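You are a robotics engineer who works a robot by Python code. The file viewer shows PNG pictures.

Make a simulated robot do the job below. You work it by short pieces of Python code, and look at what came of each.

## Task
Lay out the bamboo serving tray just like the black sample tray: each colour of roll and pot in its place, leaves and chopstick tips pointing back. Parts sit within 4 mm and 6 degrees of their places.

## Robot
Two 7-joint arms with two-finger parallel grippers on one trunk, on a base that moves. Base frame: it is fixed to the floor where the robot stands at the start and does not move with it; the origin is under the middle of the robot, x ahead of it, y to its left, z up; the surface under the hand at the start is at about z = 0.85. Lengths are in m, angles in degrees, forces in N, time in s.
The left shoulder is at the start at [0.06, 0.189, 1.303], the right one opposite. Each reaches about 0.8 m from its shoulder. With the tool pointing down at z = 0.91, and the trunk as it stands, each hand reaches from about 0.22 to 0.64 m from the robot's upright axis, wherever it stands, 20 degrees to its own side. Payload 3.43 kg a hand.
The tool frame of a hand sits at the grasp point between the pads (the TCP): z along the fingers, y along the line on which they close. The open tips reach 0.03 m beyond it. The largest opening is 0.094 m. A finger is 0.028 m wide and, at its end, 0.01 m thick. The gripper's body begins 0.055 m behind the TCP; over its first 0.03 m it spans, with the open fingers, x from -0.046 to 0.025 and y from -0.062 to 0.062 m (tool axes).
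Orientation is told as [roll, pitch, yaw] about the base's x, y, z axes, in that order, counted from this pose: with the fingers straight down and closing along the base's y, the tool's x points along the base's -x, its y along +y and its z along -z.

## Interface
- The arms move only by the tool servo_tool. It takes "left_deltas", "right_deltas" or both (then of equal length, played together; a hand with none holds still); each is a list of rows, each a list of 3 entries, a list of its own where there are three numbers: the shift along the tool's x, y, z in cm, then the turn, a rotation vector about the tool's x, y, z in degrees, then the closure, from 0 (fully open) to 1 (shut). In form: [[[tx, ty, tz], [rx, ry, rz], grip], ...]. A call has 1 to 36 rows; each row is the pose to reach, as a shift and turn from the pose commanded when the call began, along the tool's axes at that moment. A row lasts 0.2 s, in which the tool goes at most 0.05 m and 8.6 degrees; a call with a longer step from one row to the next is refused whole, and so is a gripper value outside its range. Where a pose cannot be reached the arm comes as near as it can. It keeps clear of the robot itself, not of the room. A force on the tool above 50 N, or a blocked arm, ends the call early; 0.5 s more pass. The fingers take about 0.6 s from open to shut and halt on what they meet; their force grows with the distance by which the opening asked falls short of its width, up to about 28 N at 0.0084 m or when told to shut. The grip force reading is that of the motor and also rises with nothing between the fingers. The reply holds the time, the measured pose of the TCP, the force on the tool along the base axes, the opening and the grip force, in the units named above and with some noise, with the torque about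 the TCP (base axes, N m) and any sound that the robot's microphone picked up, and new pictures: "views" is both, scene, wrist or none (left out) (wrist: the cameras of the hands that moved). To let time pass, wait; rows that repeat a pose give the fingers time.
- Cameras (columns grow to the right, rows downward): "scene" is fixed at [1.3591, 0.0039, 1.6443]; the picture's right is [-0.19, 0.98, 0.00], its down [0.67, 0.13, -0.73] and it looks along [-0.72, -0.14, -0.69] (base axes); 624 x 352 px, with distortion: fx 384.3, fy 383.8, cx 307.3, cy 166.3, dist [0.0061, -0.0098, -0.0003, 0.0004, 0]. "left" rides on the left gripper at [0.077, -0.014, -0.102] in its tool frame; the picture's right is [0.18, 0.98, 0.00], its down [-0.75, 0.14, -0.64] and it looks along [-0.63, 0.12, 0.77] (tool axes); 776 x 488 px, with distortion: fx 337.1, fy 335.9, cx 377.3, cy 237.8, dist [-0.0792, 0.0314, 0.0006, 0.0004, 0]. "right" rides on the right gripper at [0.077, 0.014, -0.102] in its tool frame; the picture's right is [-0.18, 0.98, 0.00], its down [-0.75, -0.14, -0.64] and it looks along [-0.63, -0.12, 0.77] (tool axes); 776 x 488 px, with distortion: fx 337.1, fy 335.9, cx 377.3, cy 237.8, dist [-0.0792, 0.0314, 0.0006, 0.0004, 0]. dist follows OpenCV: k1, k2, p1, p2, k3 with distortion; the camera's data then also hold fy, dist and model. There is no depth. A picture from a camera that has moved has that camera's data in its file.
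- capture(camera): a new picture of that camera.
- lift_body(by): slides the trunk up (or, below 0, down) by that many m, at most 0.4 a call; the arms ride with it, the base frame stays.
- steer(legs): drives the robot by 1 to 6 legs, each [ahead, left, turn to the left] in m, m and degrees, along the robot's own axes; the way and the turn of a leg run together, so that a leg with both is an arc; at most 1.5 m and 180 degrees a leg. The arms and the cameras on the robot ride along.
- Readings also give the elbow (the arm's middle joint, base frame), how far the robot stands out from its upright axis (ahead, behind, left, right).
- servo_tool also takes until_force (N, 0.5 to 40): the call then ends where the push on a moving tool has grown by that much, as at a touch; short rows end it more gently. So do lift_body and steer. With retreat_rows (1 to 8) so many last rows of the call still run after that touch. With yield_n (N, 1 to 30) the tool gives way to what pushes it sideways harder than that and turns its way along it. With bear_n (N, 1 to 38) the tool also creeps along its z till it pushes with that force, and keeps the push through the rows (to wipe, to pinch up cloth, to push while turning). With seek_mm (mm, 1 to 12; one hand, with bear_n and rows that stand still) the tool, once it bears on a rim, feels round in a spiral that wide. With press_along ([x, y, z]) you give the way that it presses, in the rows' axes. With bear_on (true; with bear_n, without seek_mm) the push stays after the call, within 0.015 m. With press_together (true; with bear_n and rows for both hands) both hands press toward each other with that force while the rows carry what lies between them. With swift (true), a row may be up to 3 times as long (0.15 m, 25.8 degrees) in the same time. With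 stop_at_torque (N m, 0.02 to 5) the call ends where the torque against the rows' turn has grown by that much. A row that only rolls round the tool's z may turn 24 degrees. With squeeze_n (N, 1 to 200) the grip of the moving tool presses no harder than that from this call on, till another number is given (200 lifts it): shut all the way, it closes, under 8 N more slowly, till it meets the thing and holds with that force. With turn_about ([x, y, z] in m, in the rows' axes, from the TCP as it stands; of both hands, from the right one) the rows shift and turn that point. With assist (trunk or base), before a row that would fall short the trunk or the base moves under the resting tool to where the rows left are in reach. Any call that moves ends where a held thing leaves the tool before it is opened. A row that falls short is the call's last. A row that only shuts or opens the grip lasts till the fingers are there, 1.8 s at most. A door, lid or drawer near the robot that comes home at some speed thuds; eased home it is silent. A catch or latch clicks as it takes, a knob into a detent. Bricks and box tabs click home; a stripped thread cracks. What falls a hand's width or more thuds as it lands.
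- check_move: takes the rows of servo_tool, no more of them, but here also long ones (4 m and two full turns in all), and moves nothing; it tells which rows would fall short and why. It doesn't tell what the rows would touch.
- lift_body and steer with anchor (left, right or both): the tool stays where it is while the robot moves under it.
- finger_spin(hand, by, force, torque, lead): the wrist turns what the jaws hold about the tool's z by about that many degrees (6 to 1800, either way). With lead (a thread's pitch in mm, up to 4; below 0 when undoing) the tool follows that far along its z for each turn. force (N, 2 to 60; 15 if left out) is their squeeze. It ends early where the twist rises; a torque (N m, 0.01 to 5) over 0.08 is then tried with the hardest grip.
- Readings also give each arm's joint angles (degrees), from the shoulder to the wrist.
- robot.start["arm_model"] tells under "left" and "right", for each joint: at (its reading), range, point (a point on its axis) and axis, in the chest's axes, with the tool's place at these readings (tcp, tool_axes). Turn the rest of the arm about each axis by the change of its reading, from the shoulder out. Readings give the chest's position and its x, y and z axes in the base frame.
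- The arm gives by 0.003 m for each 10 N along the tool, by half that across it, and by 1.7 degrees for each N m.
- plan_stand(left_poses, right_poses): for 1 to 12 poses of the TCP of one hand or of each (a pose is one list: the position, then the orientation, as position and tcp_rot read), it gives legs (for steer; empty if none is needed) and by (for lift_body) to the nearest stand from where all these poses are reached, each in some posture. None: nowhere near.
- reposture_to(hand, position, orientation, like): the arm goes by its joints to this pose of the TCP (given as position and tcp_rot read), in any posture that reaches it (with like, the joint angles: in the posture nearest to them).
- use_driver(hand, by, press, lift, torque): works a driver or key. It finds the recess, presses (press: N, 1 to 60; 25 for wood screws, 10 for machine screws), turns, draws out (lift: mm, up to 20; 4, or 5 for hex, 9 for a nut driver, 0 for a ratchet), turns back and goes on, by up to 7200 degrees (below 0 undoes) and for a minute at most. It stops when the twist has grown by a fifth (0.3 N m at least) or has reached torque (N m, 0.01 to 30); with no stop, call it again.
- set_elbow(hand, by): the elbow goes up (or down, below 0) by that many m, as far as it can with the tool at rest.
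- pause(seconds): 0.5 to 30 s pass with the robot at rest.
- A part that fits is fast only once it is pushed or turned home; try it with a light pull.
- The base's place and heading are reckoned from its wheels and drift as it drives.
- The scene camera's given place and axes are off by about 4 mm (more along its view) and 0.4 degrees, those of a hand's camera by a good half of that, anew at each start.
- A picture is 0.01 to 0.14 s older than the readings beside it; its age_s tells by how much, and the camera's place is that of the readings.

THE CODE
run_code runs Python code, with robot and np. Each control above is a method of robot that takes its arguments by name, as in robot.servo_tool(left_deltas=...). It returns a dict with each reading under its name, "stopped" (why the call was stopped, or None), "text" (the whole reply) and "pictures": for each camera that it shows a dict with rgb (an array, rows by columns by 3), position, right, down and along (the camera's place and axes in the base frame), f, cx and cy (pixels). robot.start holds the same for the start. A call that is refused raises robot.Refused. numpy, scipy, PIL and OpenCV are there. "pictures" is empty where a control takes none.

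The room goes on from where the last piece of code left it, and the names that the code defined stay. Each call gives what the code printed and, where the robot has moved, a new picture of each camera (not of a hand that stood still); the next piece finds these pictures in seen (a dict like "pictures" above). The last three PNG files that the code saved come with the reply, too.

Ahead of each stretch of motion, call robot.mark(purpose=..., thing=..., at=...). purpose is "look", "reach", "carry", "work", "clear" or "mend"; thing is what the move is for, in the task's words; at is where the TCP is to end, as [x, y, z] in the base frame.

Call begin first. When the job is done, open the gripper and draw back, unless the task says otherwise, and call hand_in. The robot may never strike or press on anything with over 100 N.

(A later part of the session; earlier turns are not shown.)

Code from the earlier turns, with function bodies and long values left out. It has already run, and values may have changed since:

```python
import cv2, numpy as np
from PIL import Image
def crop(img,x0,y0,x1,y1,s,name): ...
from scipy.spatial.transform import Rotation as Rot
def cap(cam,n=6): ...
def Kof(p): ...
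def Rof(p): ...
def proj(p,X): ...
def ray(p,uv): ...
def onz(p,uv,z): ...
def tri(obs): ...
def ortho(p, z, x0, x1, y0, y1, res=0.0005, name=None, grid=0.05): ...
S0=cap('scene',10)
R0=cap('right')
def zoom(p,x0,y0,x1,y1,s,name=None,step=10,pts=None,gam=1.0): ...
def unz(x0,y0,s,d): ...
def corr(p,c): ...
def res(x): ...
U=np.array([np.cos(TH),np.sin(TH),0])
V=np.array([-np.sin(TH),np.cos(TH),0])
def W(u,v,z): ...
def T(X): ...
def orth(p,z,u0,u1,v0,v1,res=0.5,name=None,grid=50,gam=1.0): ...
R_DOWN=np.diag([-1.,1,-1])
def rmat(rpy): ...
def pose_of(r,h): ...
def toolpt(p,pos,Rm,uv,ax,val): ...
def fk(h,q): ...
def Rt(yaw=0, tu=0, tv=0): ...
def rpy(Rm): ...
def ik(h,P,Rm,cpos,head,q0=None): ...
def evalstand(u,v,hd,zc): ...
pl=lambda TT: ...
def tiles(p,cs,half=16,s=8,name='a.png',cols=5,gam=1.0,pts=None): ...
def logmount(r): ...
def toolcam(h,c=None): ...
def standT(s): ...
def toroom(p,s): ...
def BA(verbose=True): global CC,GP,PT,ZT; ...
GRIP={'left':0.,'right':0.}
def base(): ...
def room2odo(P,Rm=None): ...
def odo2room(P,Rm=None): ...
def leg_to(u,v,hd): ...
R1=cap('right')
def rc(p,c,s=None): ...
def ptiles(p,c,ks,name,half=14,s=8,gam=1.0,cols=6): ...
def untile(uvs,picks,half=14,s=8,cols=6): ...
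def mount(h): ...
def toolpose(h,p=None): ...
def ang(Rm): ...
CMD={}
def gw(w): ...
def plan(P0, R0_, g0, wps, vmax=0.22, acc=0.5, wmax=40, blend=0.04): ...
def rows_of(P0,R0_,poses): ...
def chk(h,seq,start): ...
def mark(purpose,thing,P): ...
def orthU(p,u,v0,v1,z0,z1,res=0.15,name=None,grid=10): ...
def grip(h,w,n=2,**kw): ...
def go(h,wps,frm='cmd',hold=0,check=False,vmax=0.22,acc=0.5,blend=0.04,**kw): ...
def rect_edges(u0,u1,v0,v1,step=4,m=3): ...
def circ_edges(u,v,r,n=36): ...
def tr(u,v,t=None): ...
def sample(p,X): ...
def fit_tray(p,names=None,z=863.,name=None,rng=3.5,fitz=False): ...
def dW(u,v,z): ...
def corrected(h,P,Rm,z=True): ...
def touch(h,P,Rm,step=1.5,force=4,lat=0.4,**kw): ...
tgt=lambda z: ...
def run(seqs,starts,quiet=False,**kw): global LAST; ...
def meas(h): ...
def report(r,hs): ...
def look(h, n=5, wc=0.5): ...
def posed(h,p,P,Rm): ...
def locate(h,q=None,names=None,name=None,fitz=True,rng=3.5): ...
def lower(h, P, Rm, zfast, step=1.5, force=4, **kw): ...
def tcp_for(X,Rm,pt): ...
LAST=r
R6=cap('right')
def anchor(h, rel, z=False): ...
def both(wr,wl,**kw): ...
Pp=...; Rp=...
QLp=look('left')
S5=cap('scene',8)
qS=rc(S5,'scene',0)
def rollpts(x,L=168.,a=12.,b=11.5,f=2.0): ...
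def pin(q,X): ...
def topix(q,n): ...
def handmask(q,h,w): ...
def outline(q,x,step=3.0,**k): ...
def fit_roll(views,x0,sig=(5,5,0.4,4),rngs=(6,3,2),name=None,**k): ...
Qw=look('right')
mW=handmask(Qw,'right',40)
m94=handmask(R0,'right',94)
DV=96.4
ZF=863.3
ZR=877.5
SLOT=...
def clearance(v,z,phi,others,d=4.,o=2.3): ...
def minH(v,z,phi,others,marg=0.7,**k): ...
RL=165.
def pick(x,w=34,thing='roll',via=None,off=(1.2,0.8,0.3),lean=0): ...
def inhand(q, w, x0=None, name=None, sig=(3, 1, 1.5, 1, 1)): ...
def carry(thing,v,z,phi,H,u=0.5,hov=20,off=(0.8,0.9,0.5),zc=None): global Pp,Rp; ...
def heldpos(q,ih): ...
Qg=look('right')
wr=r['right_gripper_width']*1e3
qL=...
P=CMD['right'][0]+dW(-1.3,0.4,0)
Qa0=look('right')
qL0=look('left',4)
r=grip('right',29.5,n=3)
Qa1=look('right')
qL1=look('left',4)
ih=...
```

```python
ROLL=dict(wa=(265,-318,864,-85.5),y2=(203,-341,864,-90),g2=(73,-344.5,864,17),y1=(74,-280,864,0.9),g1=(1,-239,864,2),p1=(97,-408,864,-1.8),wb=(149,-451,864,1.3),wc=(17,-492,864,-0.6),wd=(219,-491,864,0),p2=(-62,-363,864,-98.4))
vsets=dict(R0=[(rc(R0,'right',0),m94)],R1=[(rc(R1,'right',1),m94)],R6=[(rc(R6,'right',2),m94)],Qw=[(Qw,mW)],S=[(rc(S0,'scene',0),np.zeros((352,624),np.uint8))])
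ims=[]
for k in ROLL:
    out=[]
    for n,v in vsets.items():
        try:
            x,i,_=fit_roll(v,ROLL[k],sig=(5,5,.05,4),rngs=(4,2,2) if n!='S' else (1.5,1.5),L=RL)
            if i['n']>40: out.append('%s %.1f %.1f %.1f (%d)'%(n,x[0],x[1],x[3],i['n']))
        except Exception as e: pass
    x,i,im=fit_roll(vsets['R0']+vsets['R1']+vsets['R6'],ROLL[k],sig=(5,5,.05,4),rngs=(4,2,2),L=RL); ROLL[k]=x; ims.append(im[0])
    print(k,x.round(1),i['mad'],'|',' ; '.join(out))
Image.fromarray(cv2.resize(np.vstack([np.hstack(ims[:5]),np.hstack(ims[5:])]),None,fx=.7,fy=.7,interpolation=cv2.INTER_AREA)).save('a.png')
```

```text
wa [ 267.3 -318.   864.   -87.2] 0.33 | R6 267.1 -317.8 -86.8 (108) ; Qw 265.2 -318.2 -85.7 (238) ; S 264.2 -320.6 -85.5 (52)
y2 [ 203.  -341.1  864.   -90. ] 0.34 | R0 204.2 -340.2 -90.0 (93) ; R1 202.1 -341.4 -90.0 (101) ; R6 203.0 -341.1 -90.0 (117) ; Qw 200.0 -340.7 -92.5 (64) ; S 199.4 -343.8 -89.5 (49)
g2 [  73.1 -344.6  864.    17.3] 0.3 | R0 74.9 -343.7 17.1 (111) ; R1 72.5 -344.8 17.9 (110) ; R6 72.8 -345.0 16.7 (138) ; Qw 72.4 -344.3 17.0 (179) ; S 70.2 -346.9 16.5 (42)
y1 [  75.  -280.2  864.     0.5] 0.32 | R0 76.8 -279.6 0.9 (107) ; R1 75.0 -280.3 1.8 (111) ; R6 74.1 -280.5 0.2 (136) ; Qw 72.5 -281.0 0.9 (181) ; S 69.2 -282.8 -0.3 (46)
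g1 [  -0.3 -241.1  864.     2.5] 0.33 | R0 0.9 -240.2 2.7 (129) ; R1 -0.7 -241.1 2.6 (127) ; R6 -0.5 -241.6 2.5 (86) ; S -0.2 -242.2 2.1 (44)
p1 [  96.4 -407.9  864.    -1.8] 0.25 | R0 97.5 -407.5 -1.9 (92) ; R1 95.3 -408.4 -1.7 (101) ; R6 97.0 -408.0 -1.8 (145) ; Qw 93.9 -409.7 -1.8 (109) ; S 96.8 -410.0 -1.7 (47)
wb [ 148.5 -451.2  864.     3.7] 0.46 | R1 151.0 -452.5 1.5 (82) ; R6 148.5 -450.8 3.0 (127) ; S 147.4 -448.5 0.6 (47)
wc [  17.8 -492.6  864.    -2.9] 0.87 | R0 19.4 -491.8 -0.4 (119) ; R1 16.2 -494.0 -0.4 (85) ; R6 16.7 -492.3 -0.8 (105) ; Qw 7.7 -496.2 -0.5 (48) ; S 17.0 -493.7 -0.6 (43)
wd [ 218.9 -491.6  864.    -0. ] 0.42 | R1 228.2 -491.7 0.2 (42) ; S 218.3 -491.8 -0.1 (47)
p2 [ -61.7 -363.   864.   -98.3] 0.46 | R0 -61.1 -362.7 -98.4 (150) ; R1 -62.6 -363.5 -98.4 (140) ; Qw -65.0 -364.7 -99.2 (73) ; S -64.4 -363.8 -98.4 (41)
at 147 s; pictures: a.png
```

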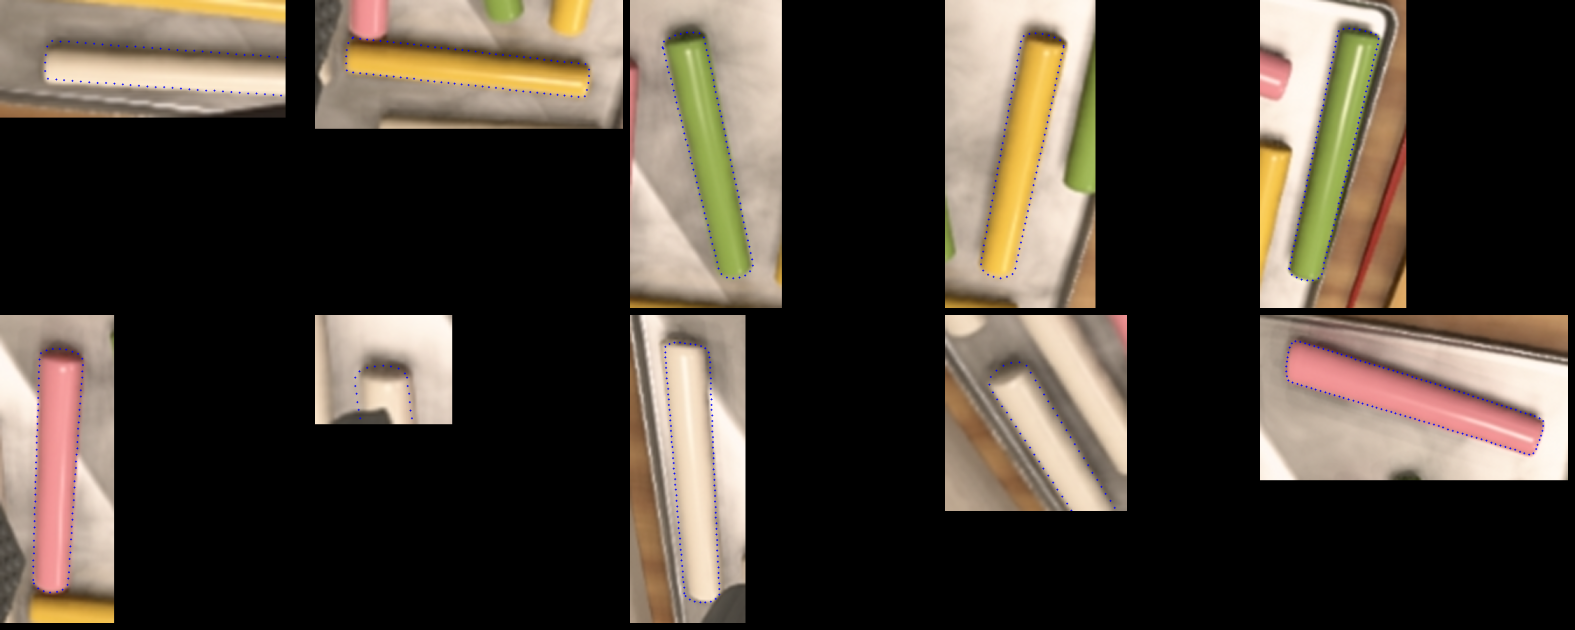

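```python
ROLL.update(g2=(72.5,-344.6,864,17.1),y2=(202,-341,864,-90),y1=(74,-280.4,864,0.7),g1=(-0.3,-241.1,864,2.5),p1=(96,-408.2,864,-1.8),wb=(148.5,-451,864,1.5),wc=(17,-492.7,864,-0.5),wd=(219,-491.7,864,0),p2=(-62.3,-363.3,864,-98.4))
def retreat(dist=45,zmin=0):
    P,Rm=CMD['right']; a=P-Rm[:,2]*dist*1e-3; return [(a,Rm,GRIP['right'],0.12)]
def fetch(key,thing,w=34,off=(2,1,0.5),lean=0,via=None):
    global Qg,wr,Qo
    Pg,Rg=pick(ROLL[key],w=w,thing=thing,via=retreat()+(via or []),off=off,lean=lean)
    Qo=look('right'); ih=inhand(Qo,w,sig=(3,5,1,3,.5))
    if LAST['stopped'] or abs(ih[1])>3: print('not closing'); return False
    r=grip('right',None,n=1,squeeze_n=10); Qg=look('right'); wr=r['right_gripper_width']*1e3
    return 20<wr<27
def views(zheld,zrow,u=(-110,110)):
    global Qh,qL,qS,ih
    Qh=look('right'); ih=inhand(Qh,wr); hp=heldpos(Qh,ih)
    Image.fromarray(np.hstack([orth(Qh,zrow,*u,20,175,0.25,grid=10),orth(Qh,877.5,*u,20,175,0.25,grid=10)])).save('a.png')
    qL=look('left',4); qS=rc(cap('scene',8),'scene',0)
    Image.fromarray(np.hstack([orth(qL,zheld,-110,10,30,175,0.2,grid=10),orth(qL,zrow,-110,10,30,175,0.2,grid=10)])).save('b.png')
    orthU(qS,83,30,165,850,970,res=0.15,name='c.png')
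if fetch('g2','green roll'):
    r=carry('green roll',108.6,874.8,30,4.3,off=(2,0.5,1.0))
    views(899,875)
```

```text
right cmd [  70.5 -345.6  889.6] err [ 1.6  1.8 -0.2] ang [17.1  0.2  0.1] F [0.7, 0.0, 0.6] M [0.02, -0.03, -0.01] w 33.1 gf 0.1 q [ 39.  67.  16.  97.  49.   0. -96.]
  stopped:  t 151.5 chest z 1.318 []
in hand [ -0.    -0.06 -26.3    0.69   0.  ] {'n': 163, 'mad': 0.4, 'grow': np.float64(0.02)}
right cmd [  70.5 -345.6  889.6] err [1.4 1.6 0.3] ang [17.1  0.3  0. ] F [0.2, -0.3, 0.6] M [0.01, -0.07, -0.03] w 24.5 gf 7.5 q [ 39.  68.  13.  99.  49.  -0. -95.]
  stopped:  t 153.4 chest z 1.318 ['left_mean force: [0.12, 0.1, 0.0]', 'right_mean force: [0.16, -0.12, 0.12]']
right cmd [ -1.5  95.  920.9] err [1.8 2.  0.2] ang [-0.1  0.1 29.7] F [0.3, -1.2, -0.5] M [0.0, -0.01, -0.01] w 24.5 gf 8.5 q [-27.  40.  62.  78. 127.  30. -91.]
  stopped:  t 157.8 chest z 1.3164 []
in hand [ -0.     0.06 -26.29   0.3    0.01] {'n': 134, 'mad': 0.34, 'grow': np.float64(0.06)}
held roll at [ -0.6 109.1 898.2] yaw 0.26 rise 0.06
at 158 s; pictures: scene, right, a.png, b.png, c.png
```

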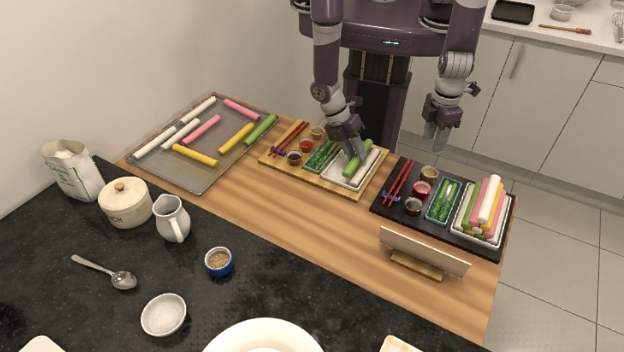

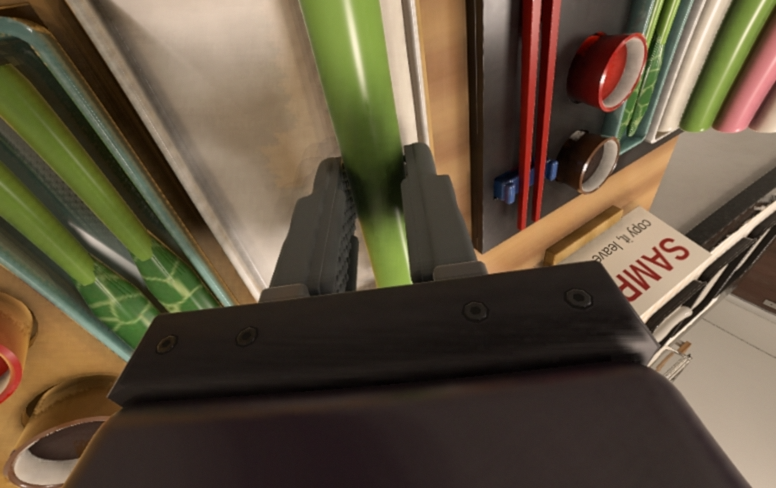

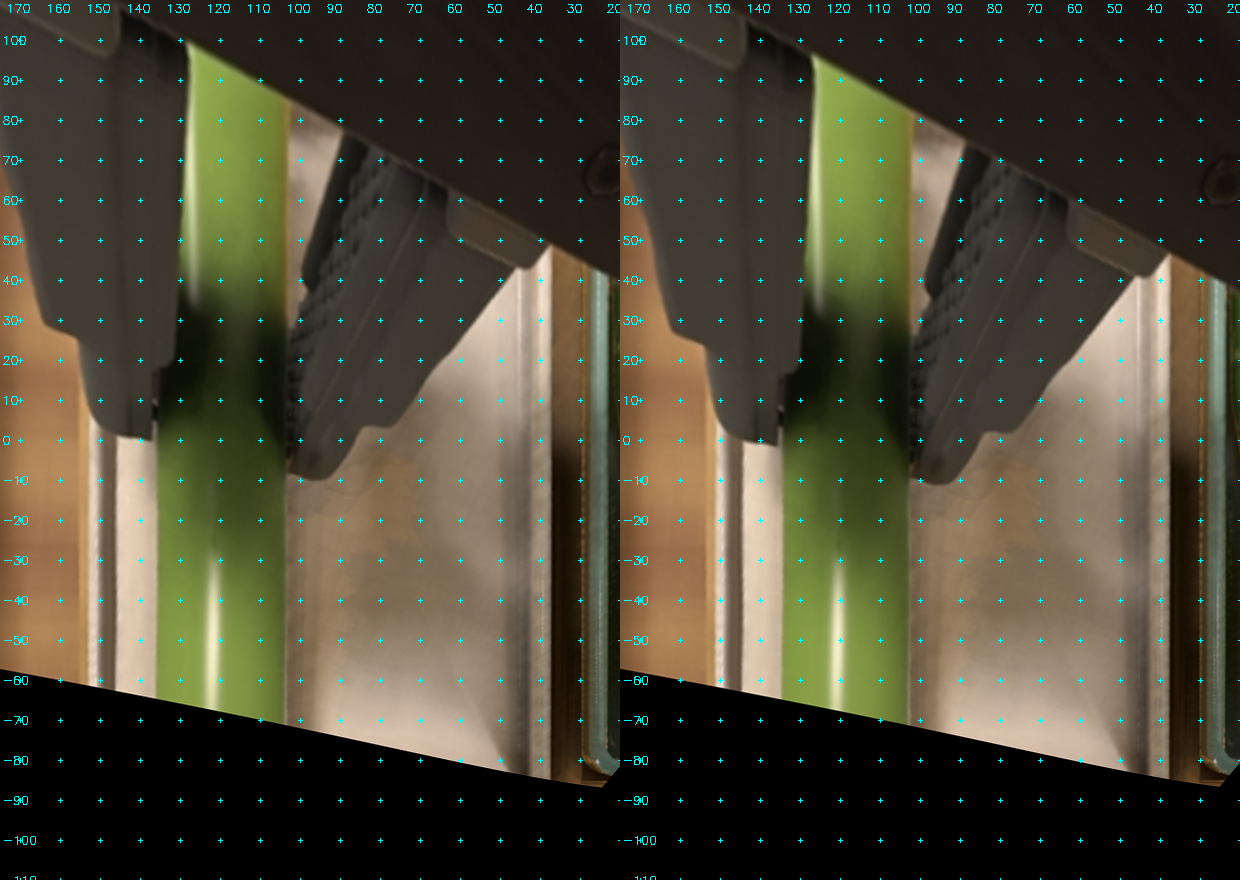

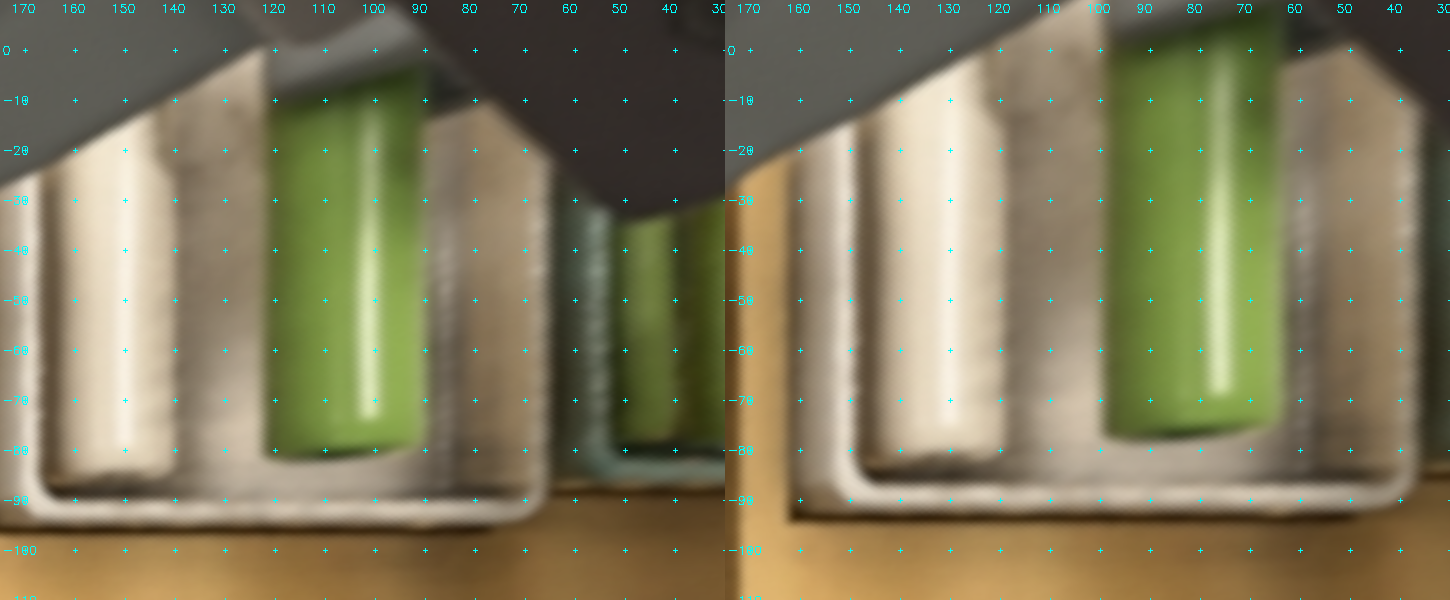

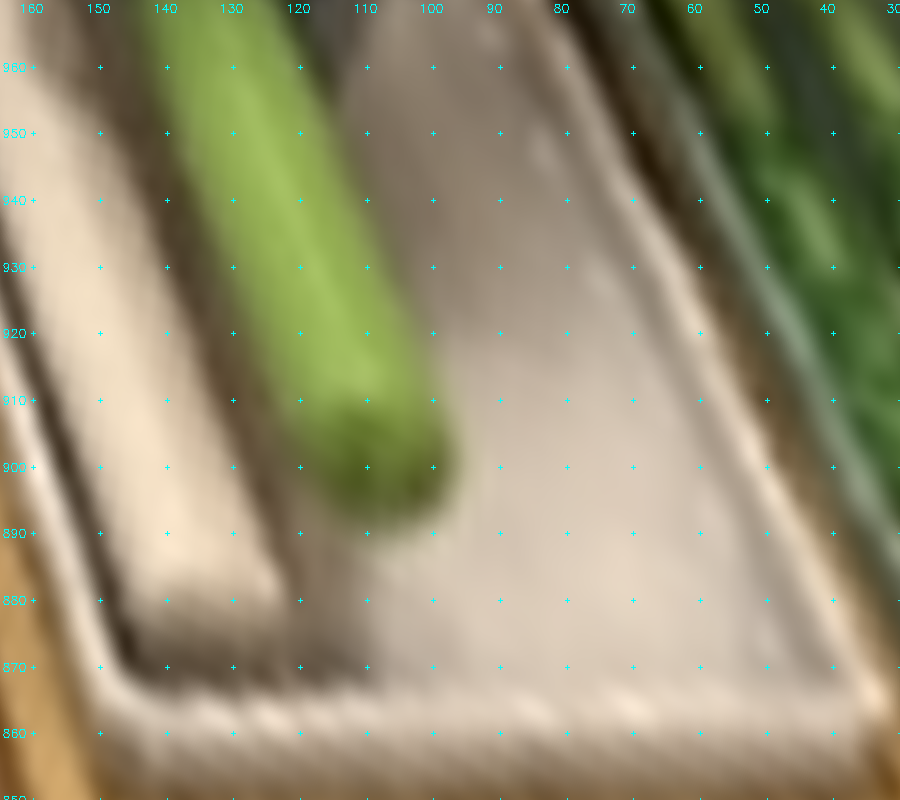

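```python
def setdown(thing,du,dv,dz,wopen=29.3,force=2.5):
    global Qa1,qL1
    P=CMD['right'][0]+dW(du,dv,dz)
    r=lower('right',P,Rp,T(P)[2]+3,step=1.5,force=force)
    mark('clear',thing,CMD['right'][0]-Rp[:,2]*0.045)
    r=grip('right',wopen,n=2)
    Qa1=look('right'); qL1=look('left',4)
def after(zrow):
    qS=rc(cap('scene',8),'scene',0)
    Image.fromarray(np.hstack([orth(Qa1,zrow,-90,60,20,175,0.25,grid=10),orth(qL1,zrow,-110,40,20,175,0.25,grid=10)])).save('a.png')
    orthU(qS,83,30,165,850,960,res=0.15,name='c.png')
setdown('green roll',0.2,-0.2,-20.3); after(875)
```

```text
right cmd [ -1.3  94.8 900.6] err [ 0.2  1.9 -0.4] ang [-0.1  0.1 29.7] F [-0.3, -0.2, -0.4] M [-0.03, 0.02, -0.02] w 24.5 gf 8.2 q [-27.  45.  62.  74. 128.  30. -92.]
  stopped:  t 159.3 chest z 1.3164 []
right cmd [ -1.3  94.8 900.6] err [1.1 2.1 0.4] ang [-0.   0.1 29.7] F [0.1, 0.2, -0.4] M [0.01, -0.01, 0.0] w 29.7 gf 0.1 q [-27.  45.  62.  74. 128.  30. -92.]
  stopped:  t 160.1 chest z 1.3164 ['left_mean force: [0.02, 0.04, 0.23]', 'right_mean force: [-0.42, 0.2, -0.37]']
at 160 s; pictures: scene, right, a.png, c.png
```

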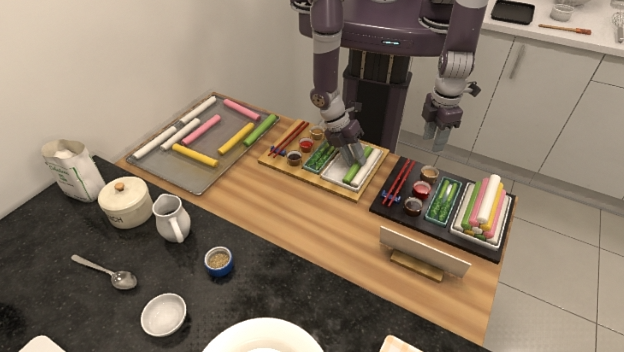

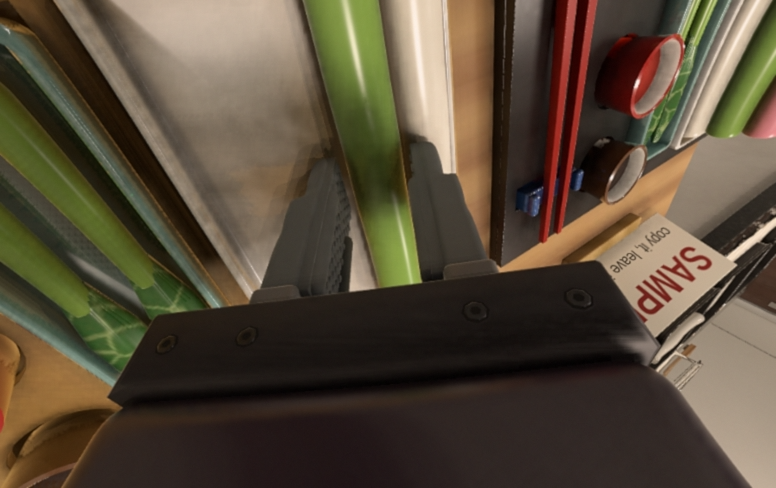

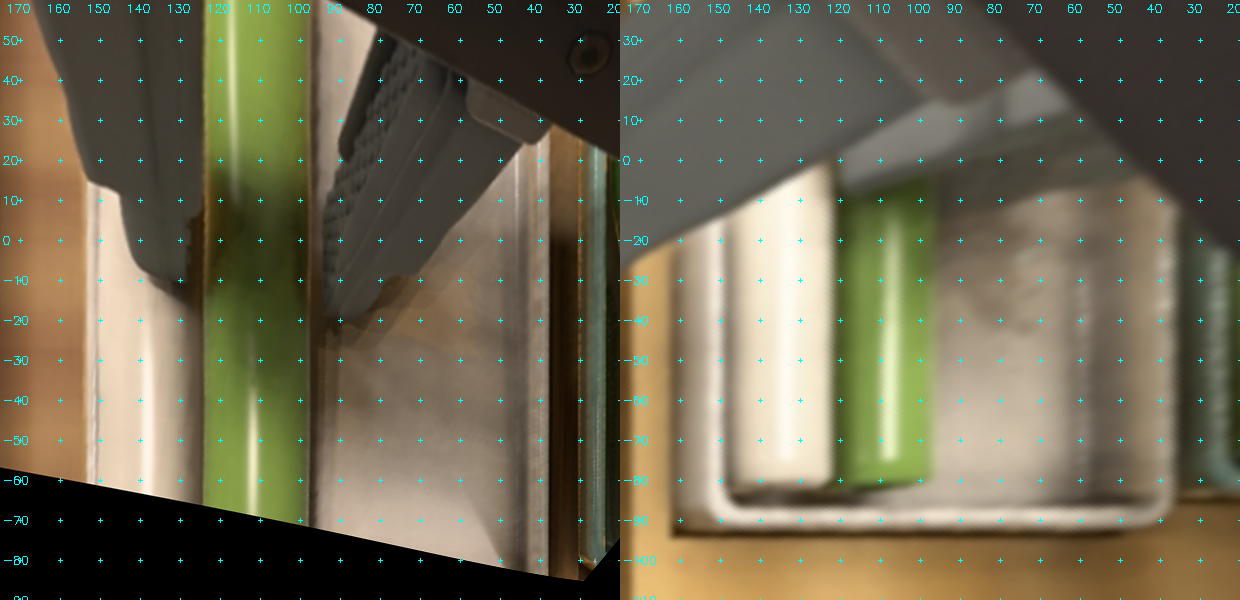

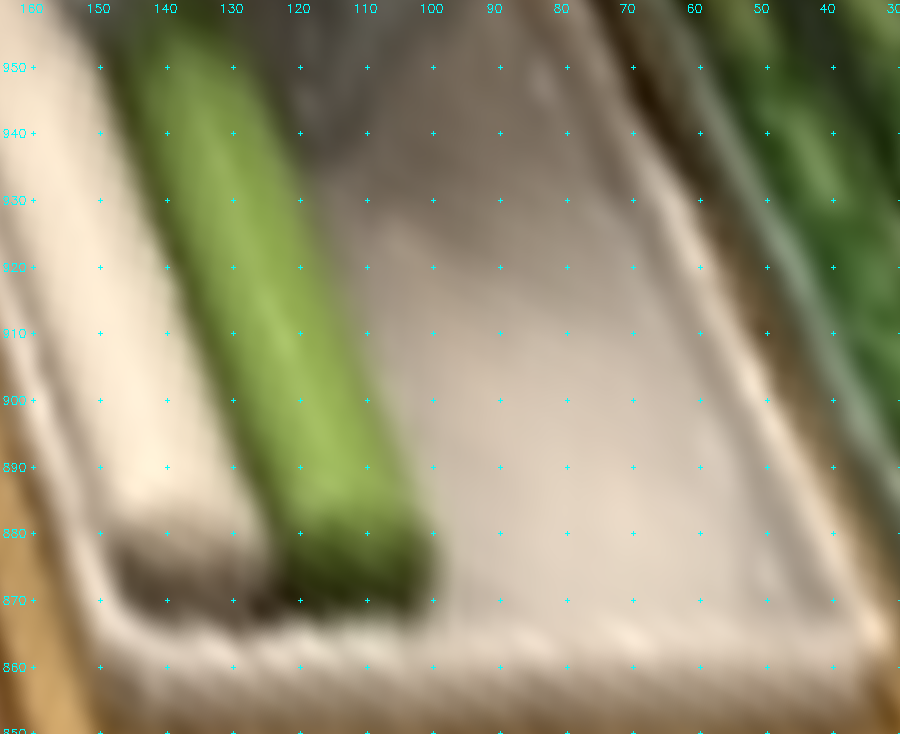

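```python
P0=CMD['right'][0]
mark('mend','green roll',P0+dW(0,-2.3,-0.7))
P1=P0+Rp[:,2]*0.0009
r=run({'right':[(P1,Rp,gw(29.3)),(P1,Rp,1.)]},{'right':CMD['right']},squeeze_n=5)
q=look('right'); ih=inhand(q,24.5,x0=[0,0,1000-29.5,0,0],sig=(3,5,1,3,.5)); heldpos(q,ih)
qL=look('left',4)
Image.fromarray(np.hstack([orth(q,875,-90,60,20,175,0.25,grid=10),orth(qL,875,-110,40,20,175,0.25,grid=10)])).save('a.png')
```

```text
right cmd [ -1.3  95.2 899.8] err [1.5 1.7 1. ] ang [ 0.2 -0.2 29.9] F [0.5, 0.0, -0.9] M [-0.01, 0.01, -0.02] w 24.8 gf 4.2 q [-27.  44.  63.  74. 129.  31. -92.]
  stopped:  t 161.0 chest z 1.3164 []
in hand [ -0.     0.28 -29.5    0.09  -0.  ] {'n': 136, 'mad': 0.17, 'grow': np.float64(0.0)}
held roll at [ -0.5 111.  874.9] yaw 0.11 rise 0.18
at 161 s; pictures: scene, right, a.png
```

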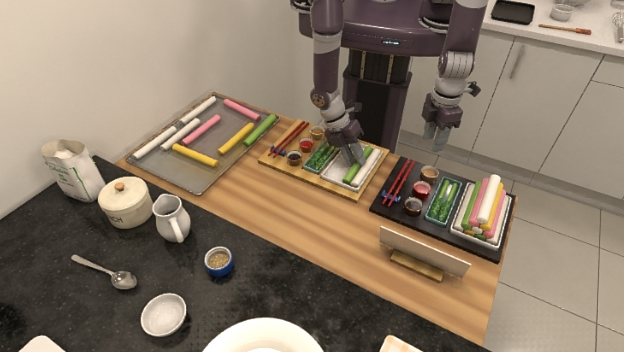

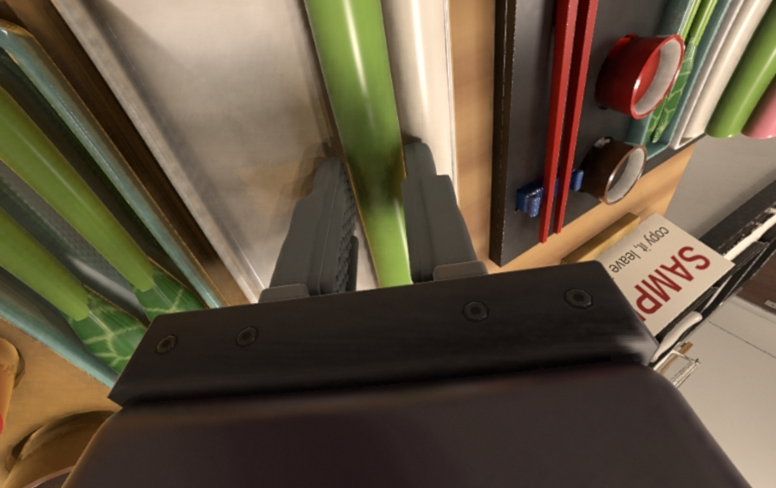

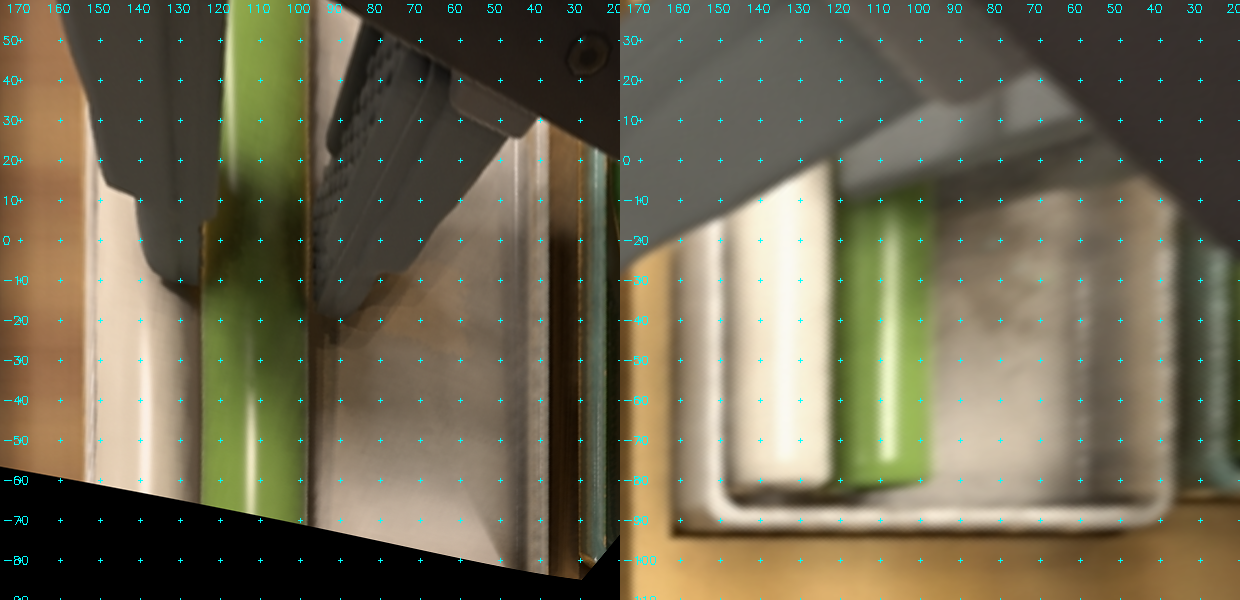

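```python
P=CMD['right'][0]+dW(0,-3.0,-0.2)
r=go('right',[(P,Rp,1.,0.01)],vmax=0.02,acc=0.05)
qL0=look('left',4)
mark('clear','green roll',P-Rp[:,2]*0.045)
r=grip('right',30,n=3)
Qa1=look('right'); qL1=look('left',4); after(875)
orth(qL0,875,-110,40,20,175,0.25,'b.png',grid=10)
```

```text
right cmd [ -1.3  92.2 899.6] err [0.9 1.8 0.3] ang [ 0.2 -0.2 30. ] F [1.1, 0.3, 1.7] M [0.01, -0.02, -0.01] w 24.8 gf 4.2 q [-26.  44.  63.  74. 129.  31. -93.]
  stopped:  t 161.9 chest z 1.3165 []
right cmd [ -1.3  92.2 899.6] err [ 1.1  1.3 -0. ] ang [ 0.   0.1 29.9] F [0.3, -0.4, 3.1] M [-0.02, 0.05, 0.0] w 29.6 gf 0.1 q [-26.  44.  63.  74. 128.  31. -92.]
  stopped:  t 162.8 chest z 1.3164 ['left_mean force: [0.01, 0.18, 0.08]', 'right_mean force: [-0.47, 0.63, 2.76]']
at 163 s; pictures: scene, right, a.png, c.png, b.png
```

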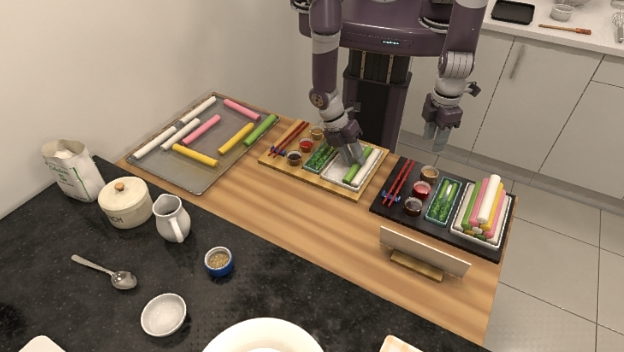

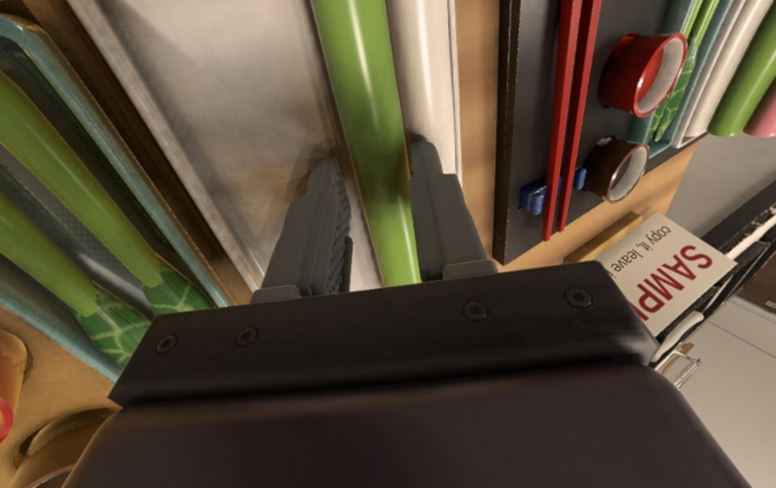

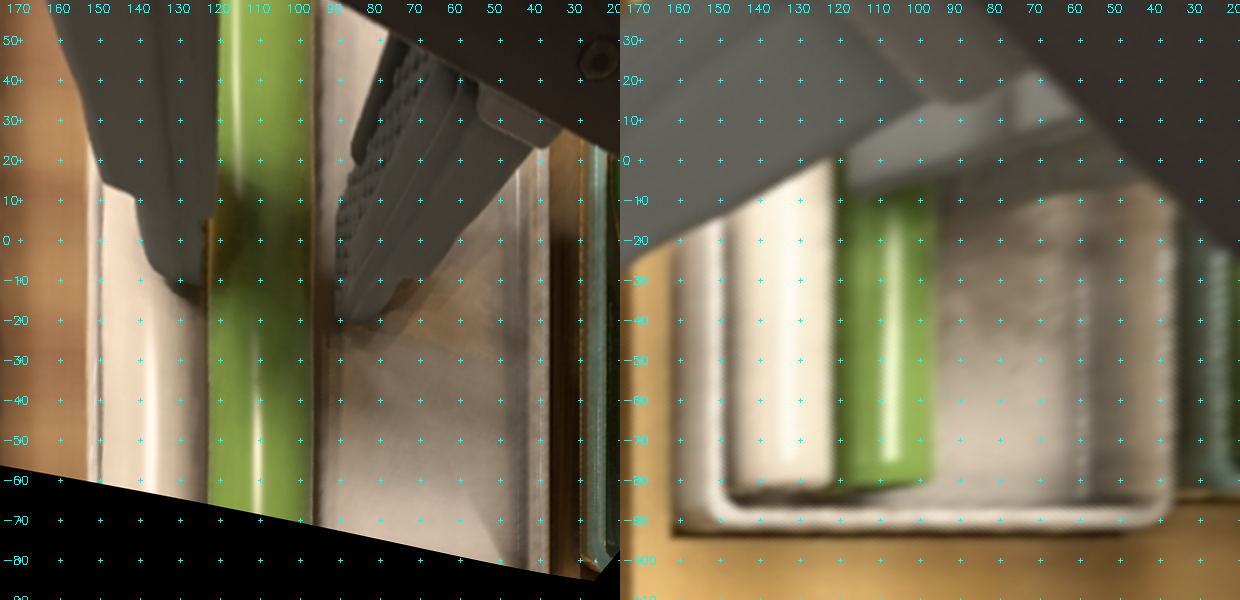

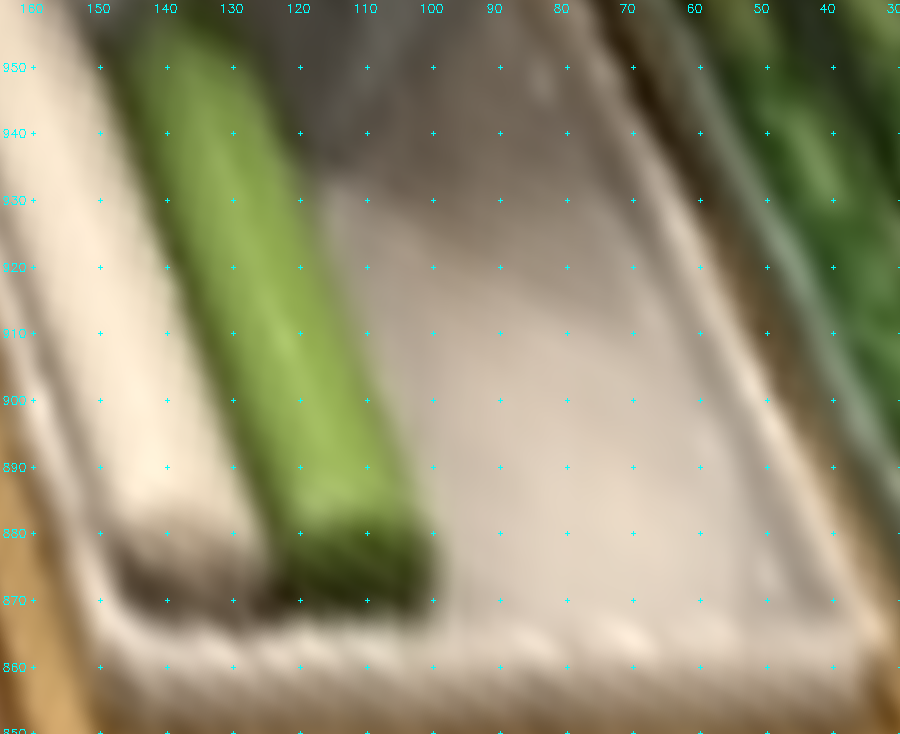

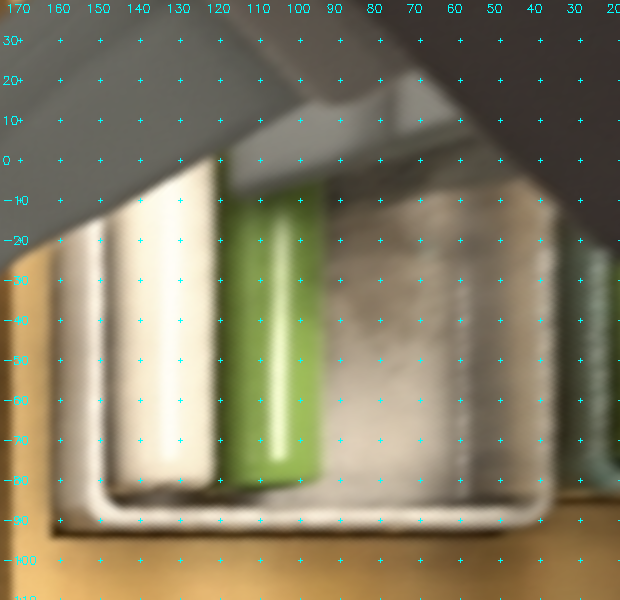

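```python
ih=inhand(Qa1,29.6,x0=[0,2,1000-30.5,0,0],sig=(3,5,1,3,.5)); heldpos(Qa1,ih)
P1=CMD['right'][0]+dW(0,ih[1]/np.cos(np.radians(30))-0.2,0.0)
mark('mend','green roll',P1+dW(0,-3,0))
r=run({'right':[(P1,Rp,gw(26.5)),(P1,Rp,1.)]},{'right':CMD['right']},squeeze_n=5)
qLa=look('left',4); q=look('right'); ih=inhand(q,24.5,x0=[0,0,1000-30,0,0],sig=(3,5,1,3,.5)); heldpos(q,ih)
Image.fromarray(np.hstack([orth(q,875,-90,60,20,175,0.25,grid=10),orth(qLa,875,-110,40,20,175,0.25,grid=10)])).save('a.png')
```

```text
in hand [  0.     1.91 -30.5   -0.02   0.  ] {'n': 178, 'mad': 0.25, 'grow': np.float64(0.0)}
held roll at [ -0.8 109.7 874.1] yaw 0.01 rise -0.03
right cmd [ -1.3  94.2 899.6] err [ 1.2  1.3 -0.4] ang [-0.   0.2 29.7] F [0.0, 0.3, 0.5] M [-0.04, -0.04, -0.02] w 24.1 gf 5.5 q [-27.  45.  62.  74. 128.  30. -92.]
  stopped:  t 164.1 chest z 1.3164 []
in hand [ -0.    -0.29 -30.    -0.09  -0.  ] {'n': 133, 'mad': 0.24, 'grow': np.float64(0.0)}
held roll at [ -0.7 109.6 873.3] yaw -0.02 rise -0.13
at 164 s; pictures: scene, right, a.png
```

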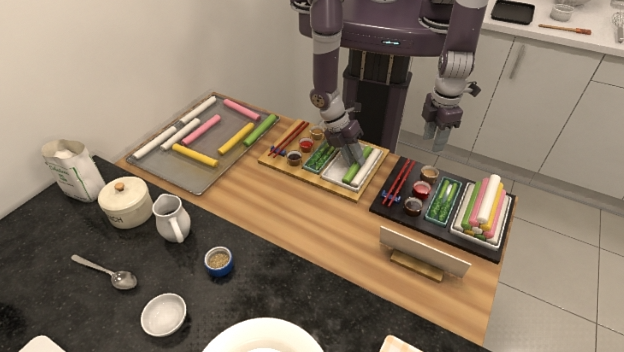

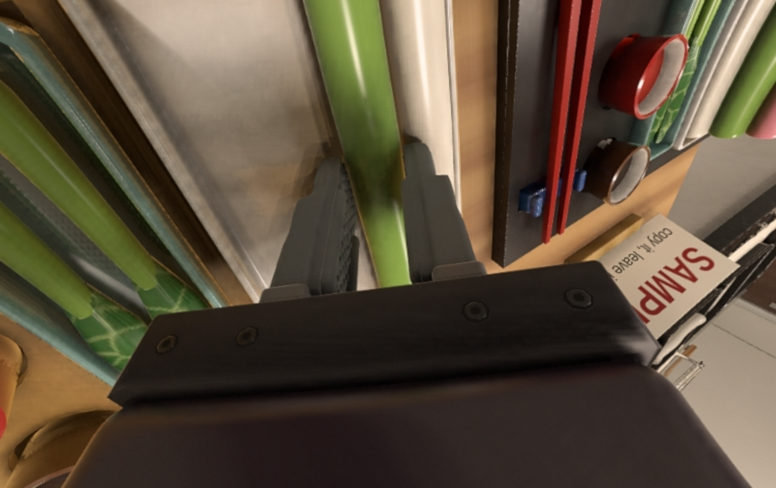

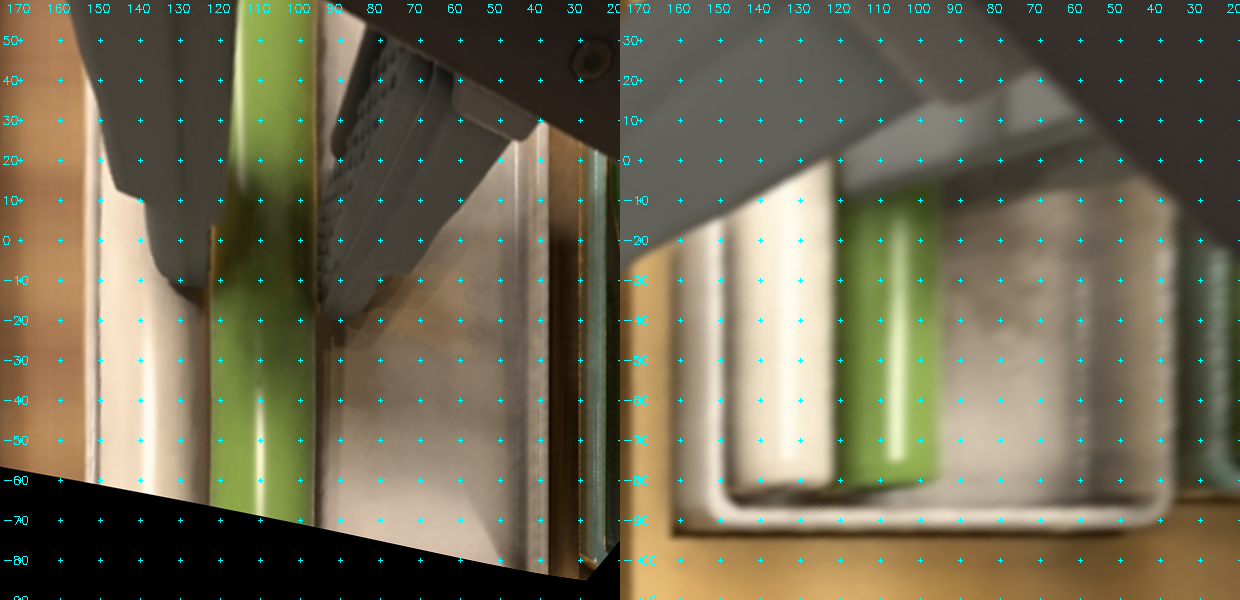

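```python
P=CMD['right'][0]+dW(0,-2.6,0)
r=go('right',[(P,Rp,1.,0.01)],vmax=0.02,acc=0.05)
qL0=look('left',4)
mark('clear','green roll',P-Rp[:,2]*0.045)
r=grip('right',28.5,n=3)
Qa1=look('right'); qL1=look('left',4); after(875)
orth(qL0,875,-110,40,20,175,0.25,'b.png',grid=10)
ih=inhand(Qa1,28.5,x0=[0,0,1000-30,0,0],sig=(3,5,1,3,.5)); heldpos(Qa1,ih)
```

```text
right cmd [ -1.3  91.6 899.6] err [ 1.4  2.3 -0.8] ang [ 0.1  0.1 29.8] F [1.0, 0.2, 1.3] M [0.06, -0.01, -0.01] w 24.1 gf 6.0 q [-26.  45.  63.  74. 128.  31. -92.]
  stopped:  t 164.8 chest z 1.3164 []
right cmd [ -1.3  91.6 899.6] err [ 0.1  0.6 -0.7] ang [ 0.1  0.2 30.3] F [-3.1, 2.7, 4.0] M [0.06, 0.06, 0.01] w 28.3 gf 0.1 q [-26.  45.  63.  74. 128.  31. -92.]
  stopped:  t 166.7 chest z 1.3171 ['left_mean force: [0.17, 0.08, -0.02]', 'right_mean force: [-0.86, 2.2, 5.72]']
in hand [ -0.    -1.5  -29.99  -0.39  -0.  ] {'n': 140, 'mad': 0.45, 'grow': np.float64(0.02)}
held roll at [ -1.3 105.7 872.6] yaw -0.24 rise -0.23
at 167 s; pictures: scene, right, a.png, c.png, b.png
```

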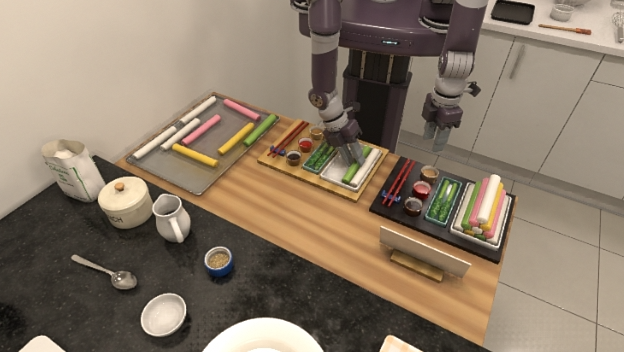

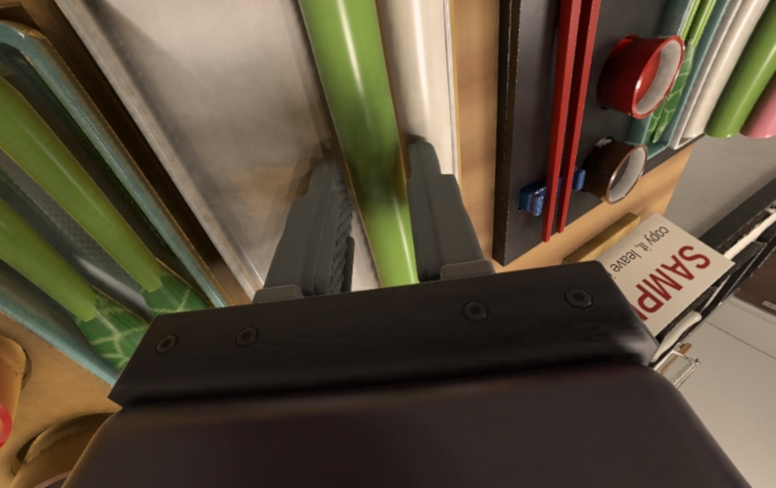

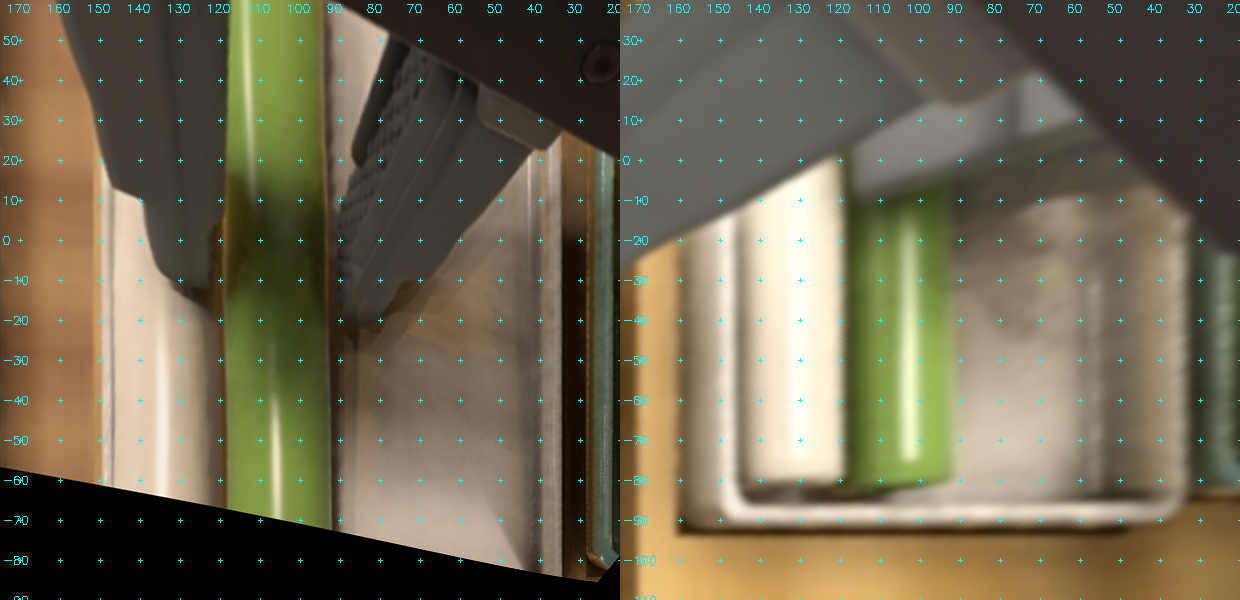

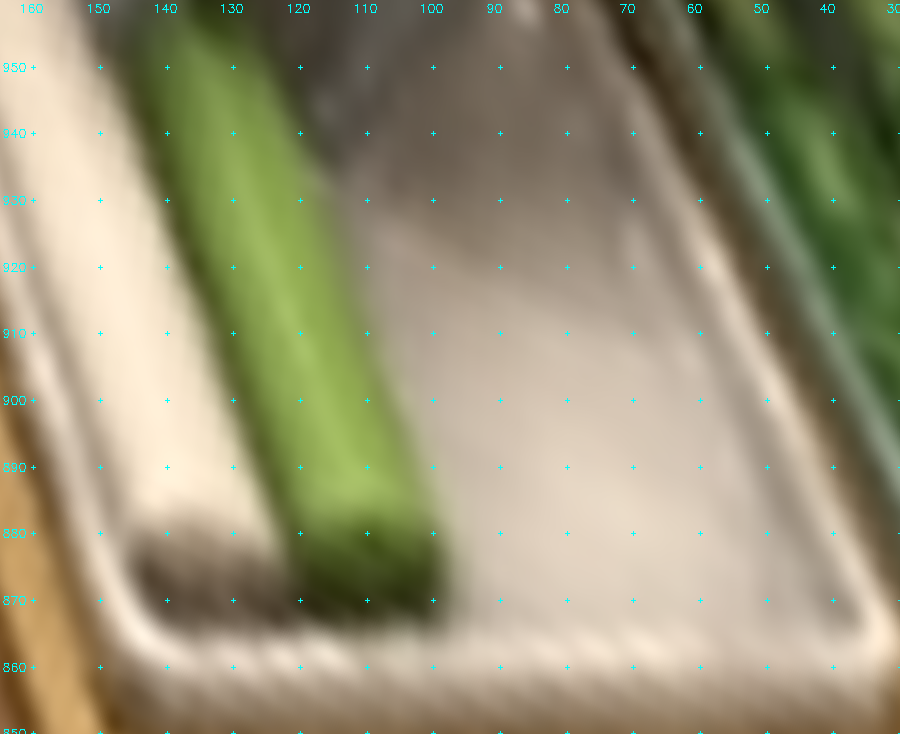

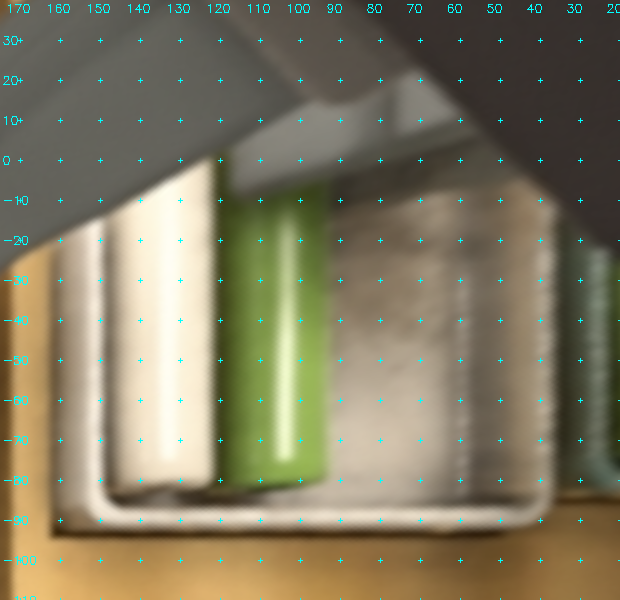

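```python
S6=cap('scene',10); a=rc(S5,'scene',0); b=rc(S6,'scene',0)
def shift(a,b,z,u0,u1,v0,v1,res=0.5):
    A=orth(a,z,u0,u1,v0,v1,res,grid=0).astype(np.float32).sum(2); B=orth(b,z,u0,u1,v0,v1,res,grid=0).astype(np.float32).sum(2)
    M=np.eye(2,3,dtype=np.float32); cc,M=cv2.findTransformECC(A,B,M,cv2.MOTION_TRANSLATION,(3,200,1e-6)); return round(-M[1,2]*res,2),round(-M[0,2]*res,2),round(cc,3)
print('tray BR corner',shift(a,b,863,90,135,-180,-140),'rest',shift(a,b,870,40,85,-165,-95),'brown',shift(a,b,880,40,105,-95,-35),'tray BL',shift(a,b,863,108,140,145,185),'tray FR',shift(a,b,863,-135,-90,-180,-100),'tray FL',shift(a,b,863,-130,-108,150,185),'teal back',shift(a,b,875,75,100,-32,20),'sample',shift(a,b,870,40,130,200,340))
print('dish BR',shift(a,b,877,80,105,28,60))
Image.fromarray(np.vstack([orth(a,870,40,140,-190,200,0.3,grid=10),orth(b,870,40,140,-190,200,0.3,grid=10)])).save('a.png')
Image.fromarray(np.hstack([orth(QLp,863,-130,-20,-40,230,0.35,grid=10),orth(qL1,863,-130,-20,-40,230,0.35,grid=10)])).save('b.png')
```

```text
tray BR corner (np.float32(0.29), np.float32(-1.49), 0.987) rest (np.float32(0.53), np.float32(-1.0), 0.964) brown (np.float32(0.51), np.float32(-1.47), 0.984) tray BL (np.float32(0.48), np.float32(-2.03), 0.975) tray FR (np.float32(0.2), np.float32(-0.65), 0.959) tray FL (np.float32(0.5), np.float32(-0.85), 0.984) teal back (np.float32(0.6), np.float32(-1.53), 0.885) sample (np.float32(-0.03), np.float32(0.01), 0.999)
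dish BR (np.float32(1.44), np.float32(-1.76), 0.964)
at 167 s; pictures: a.png, b.png
```

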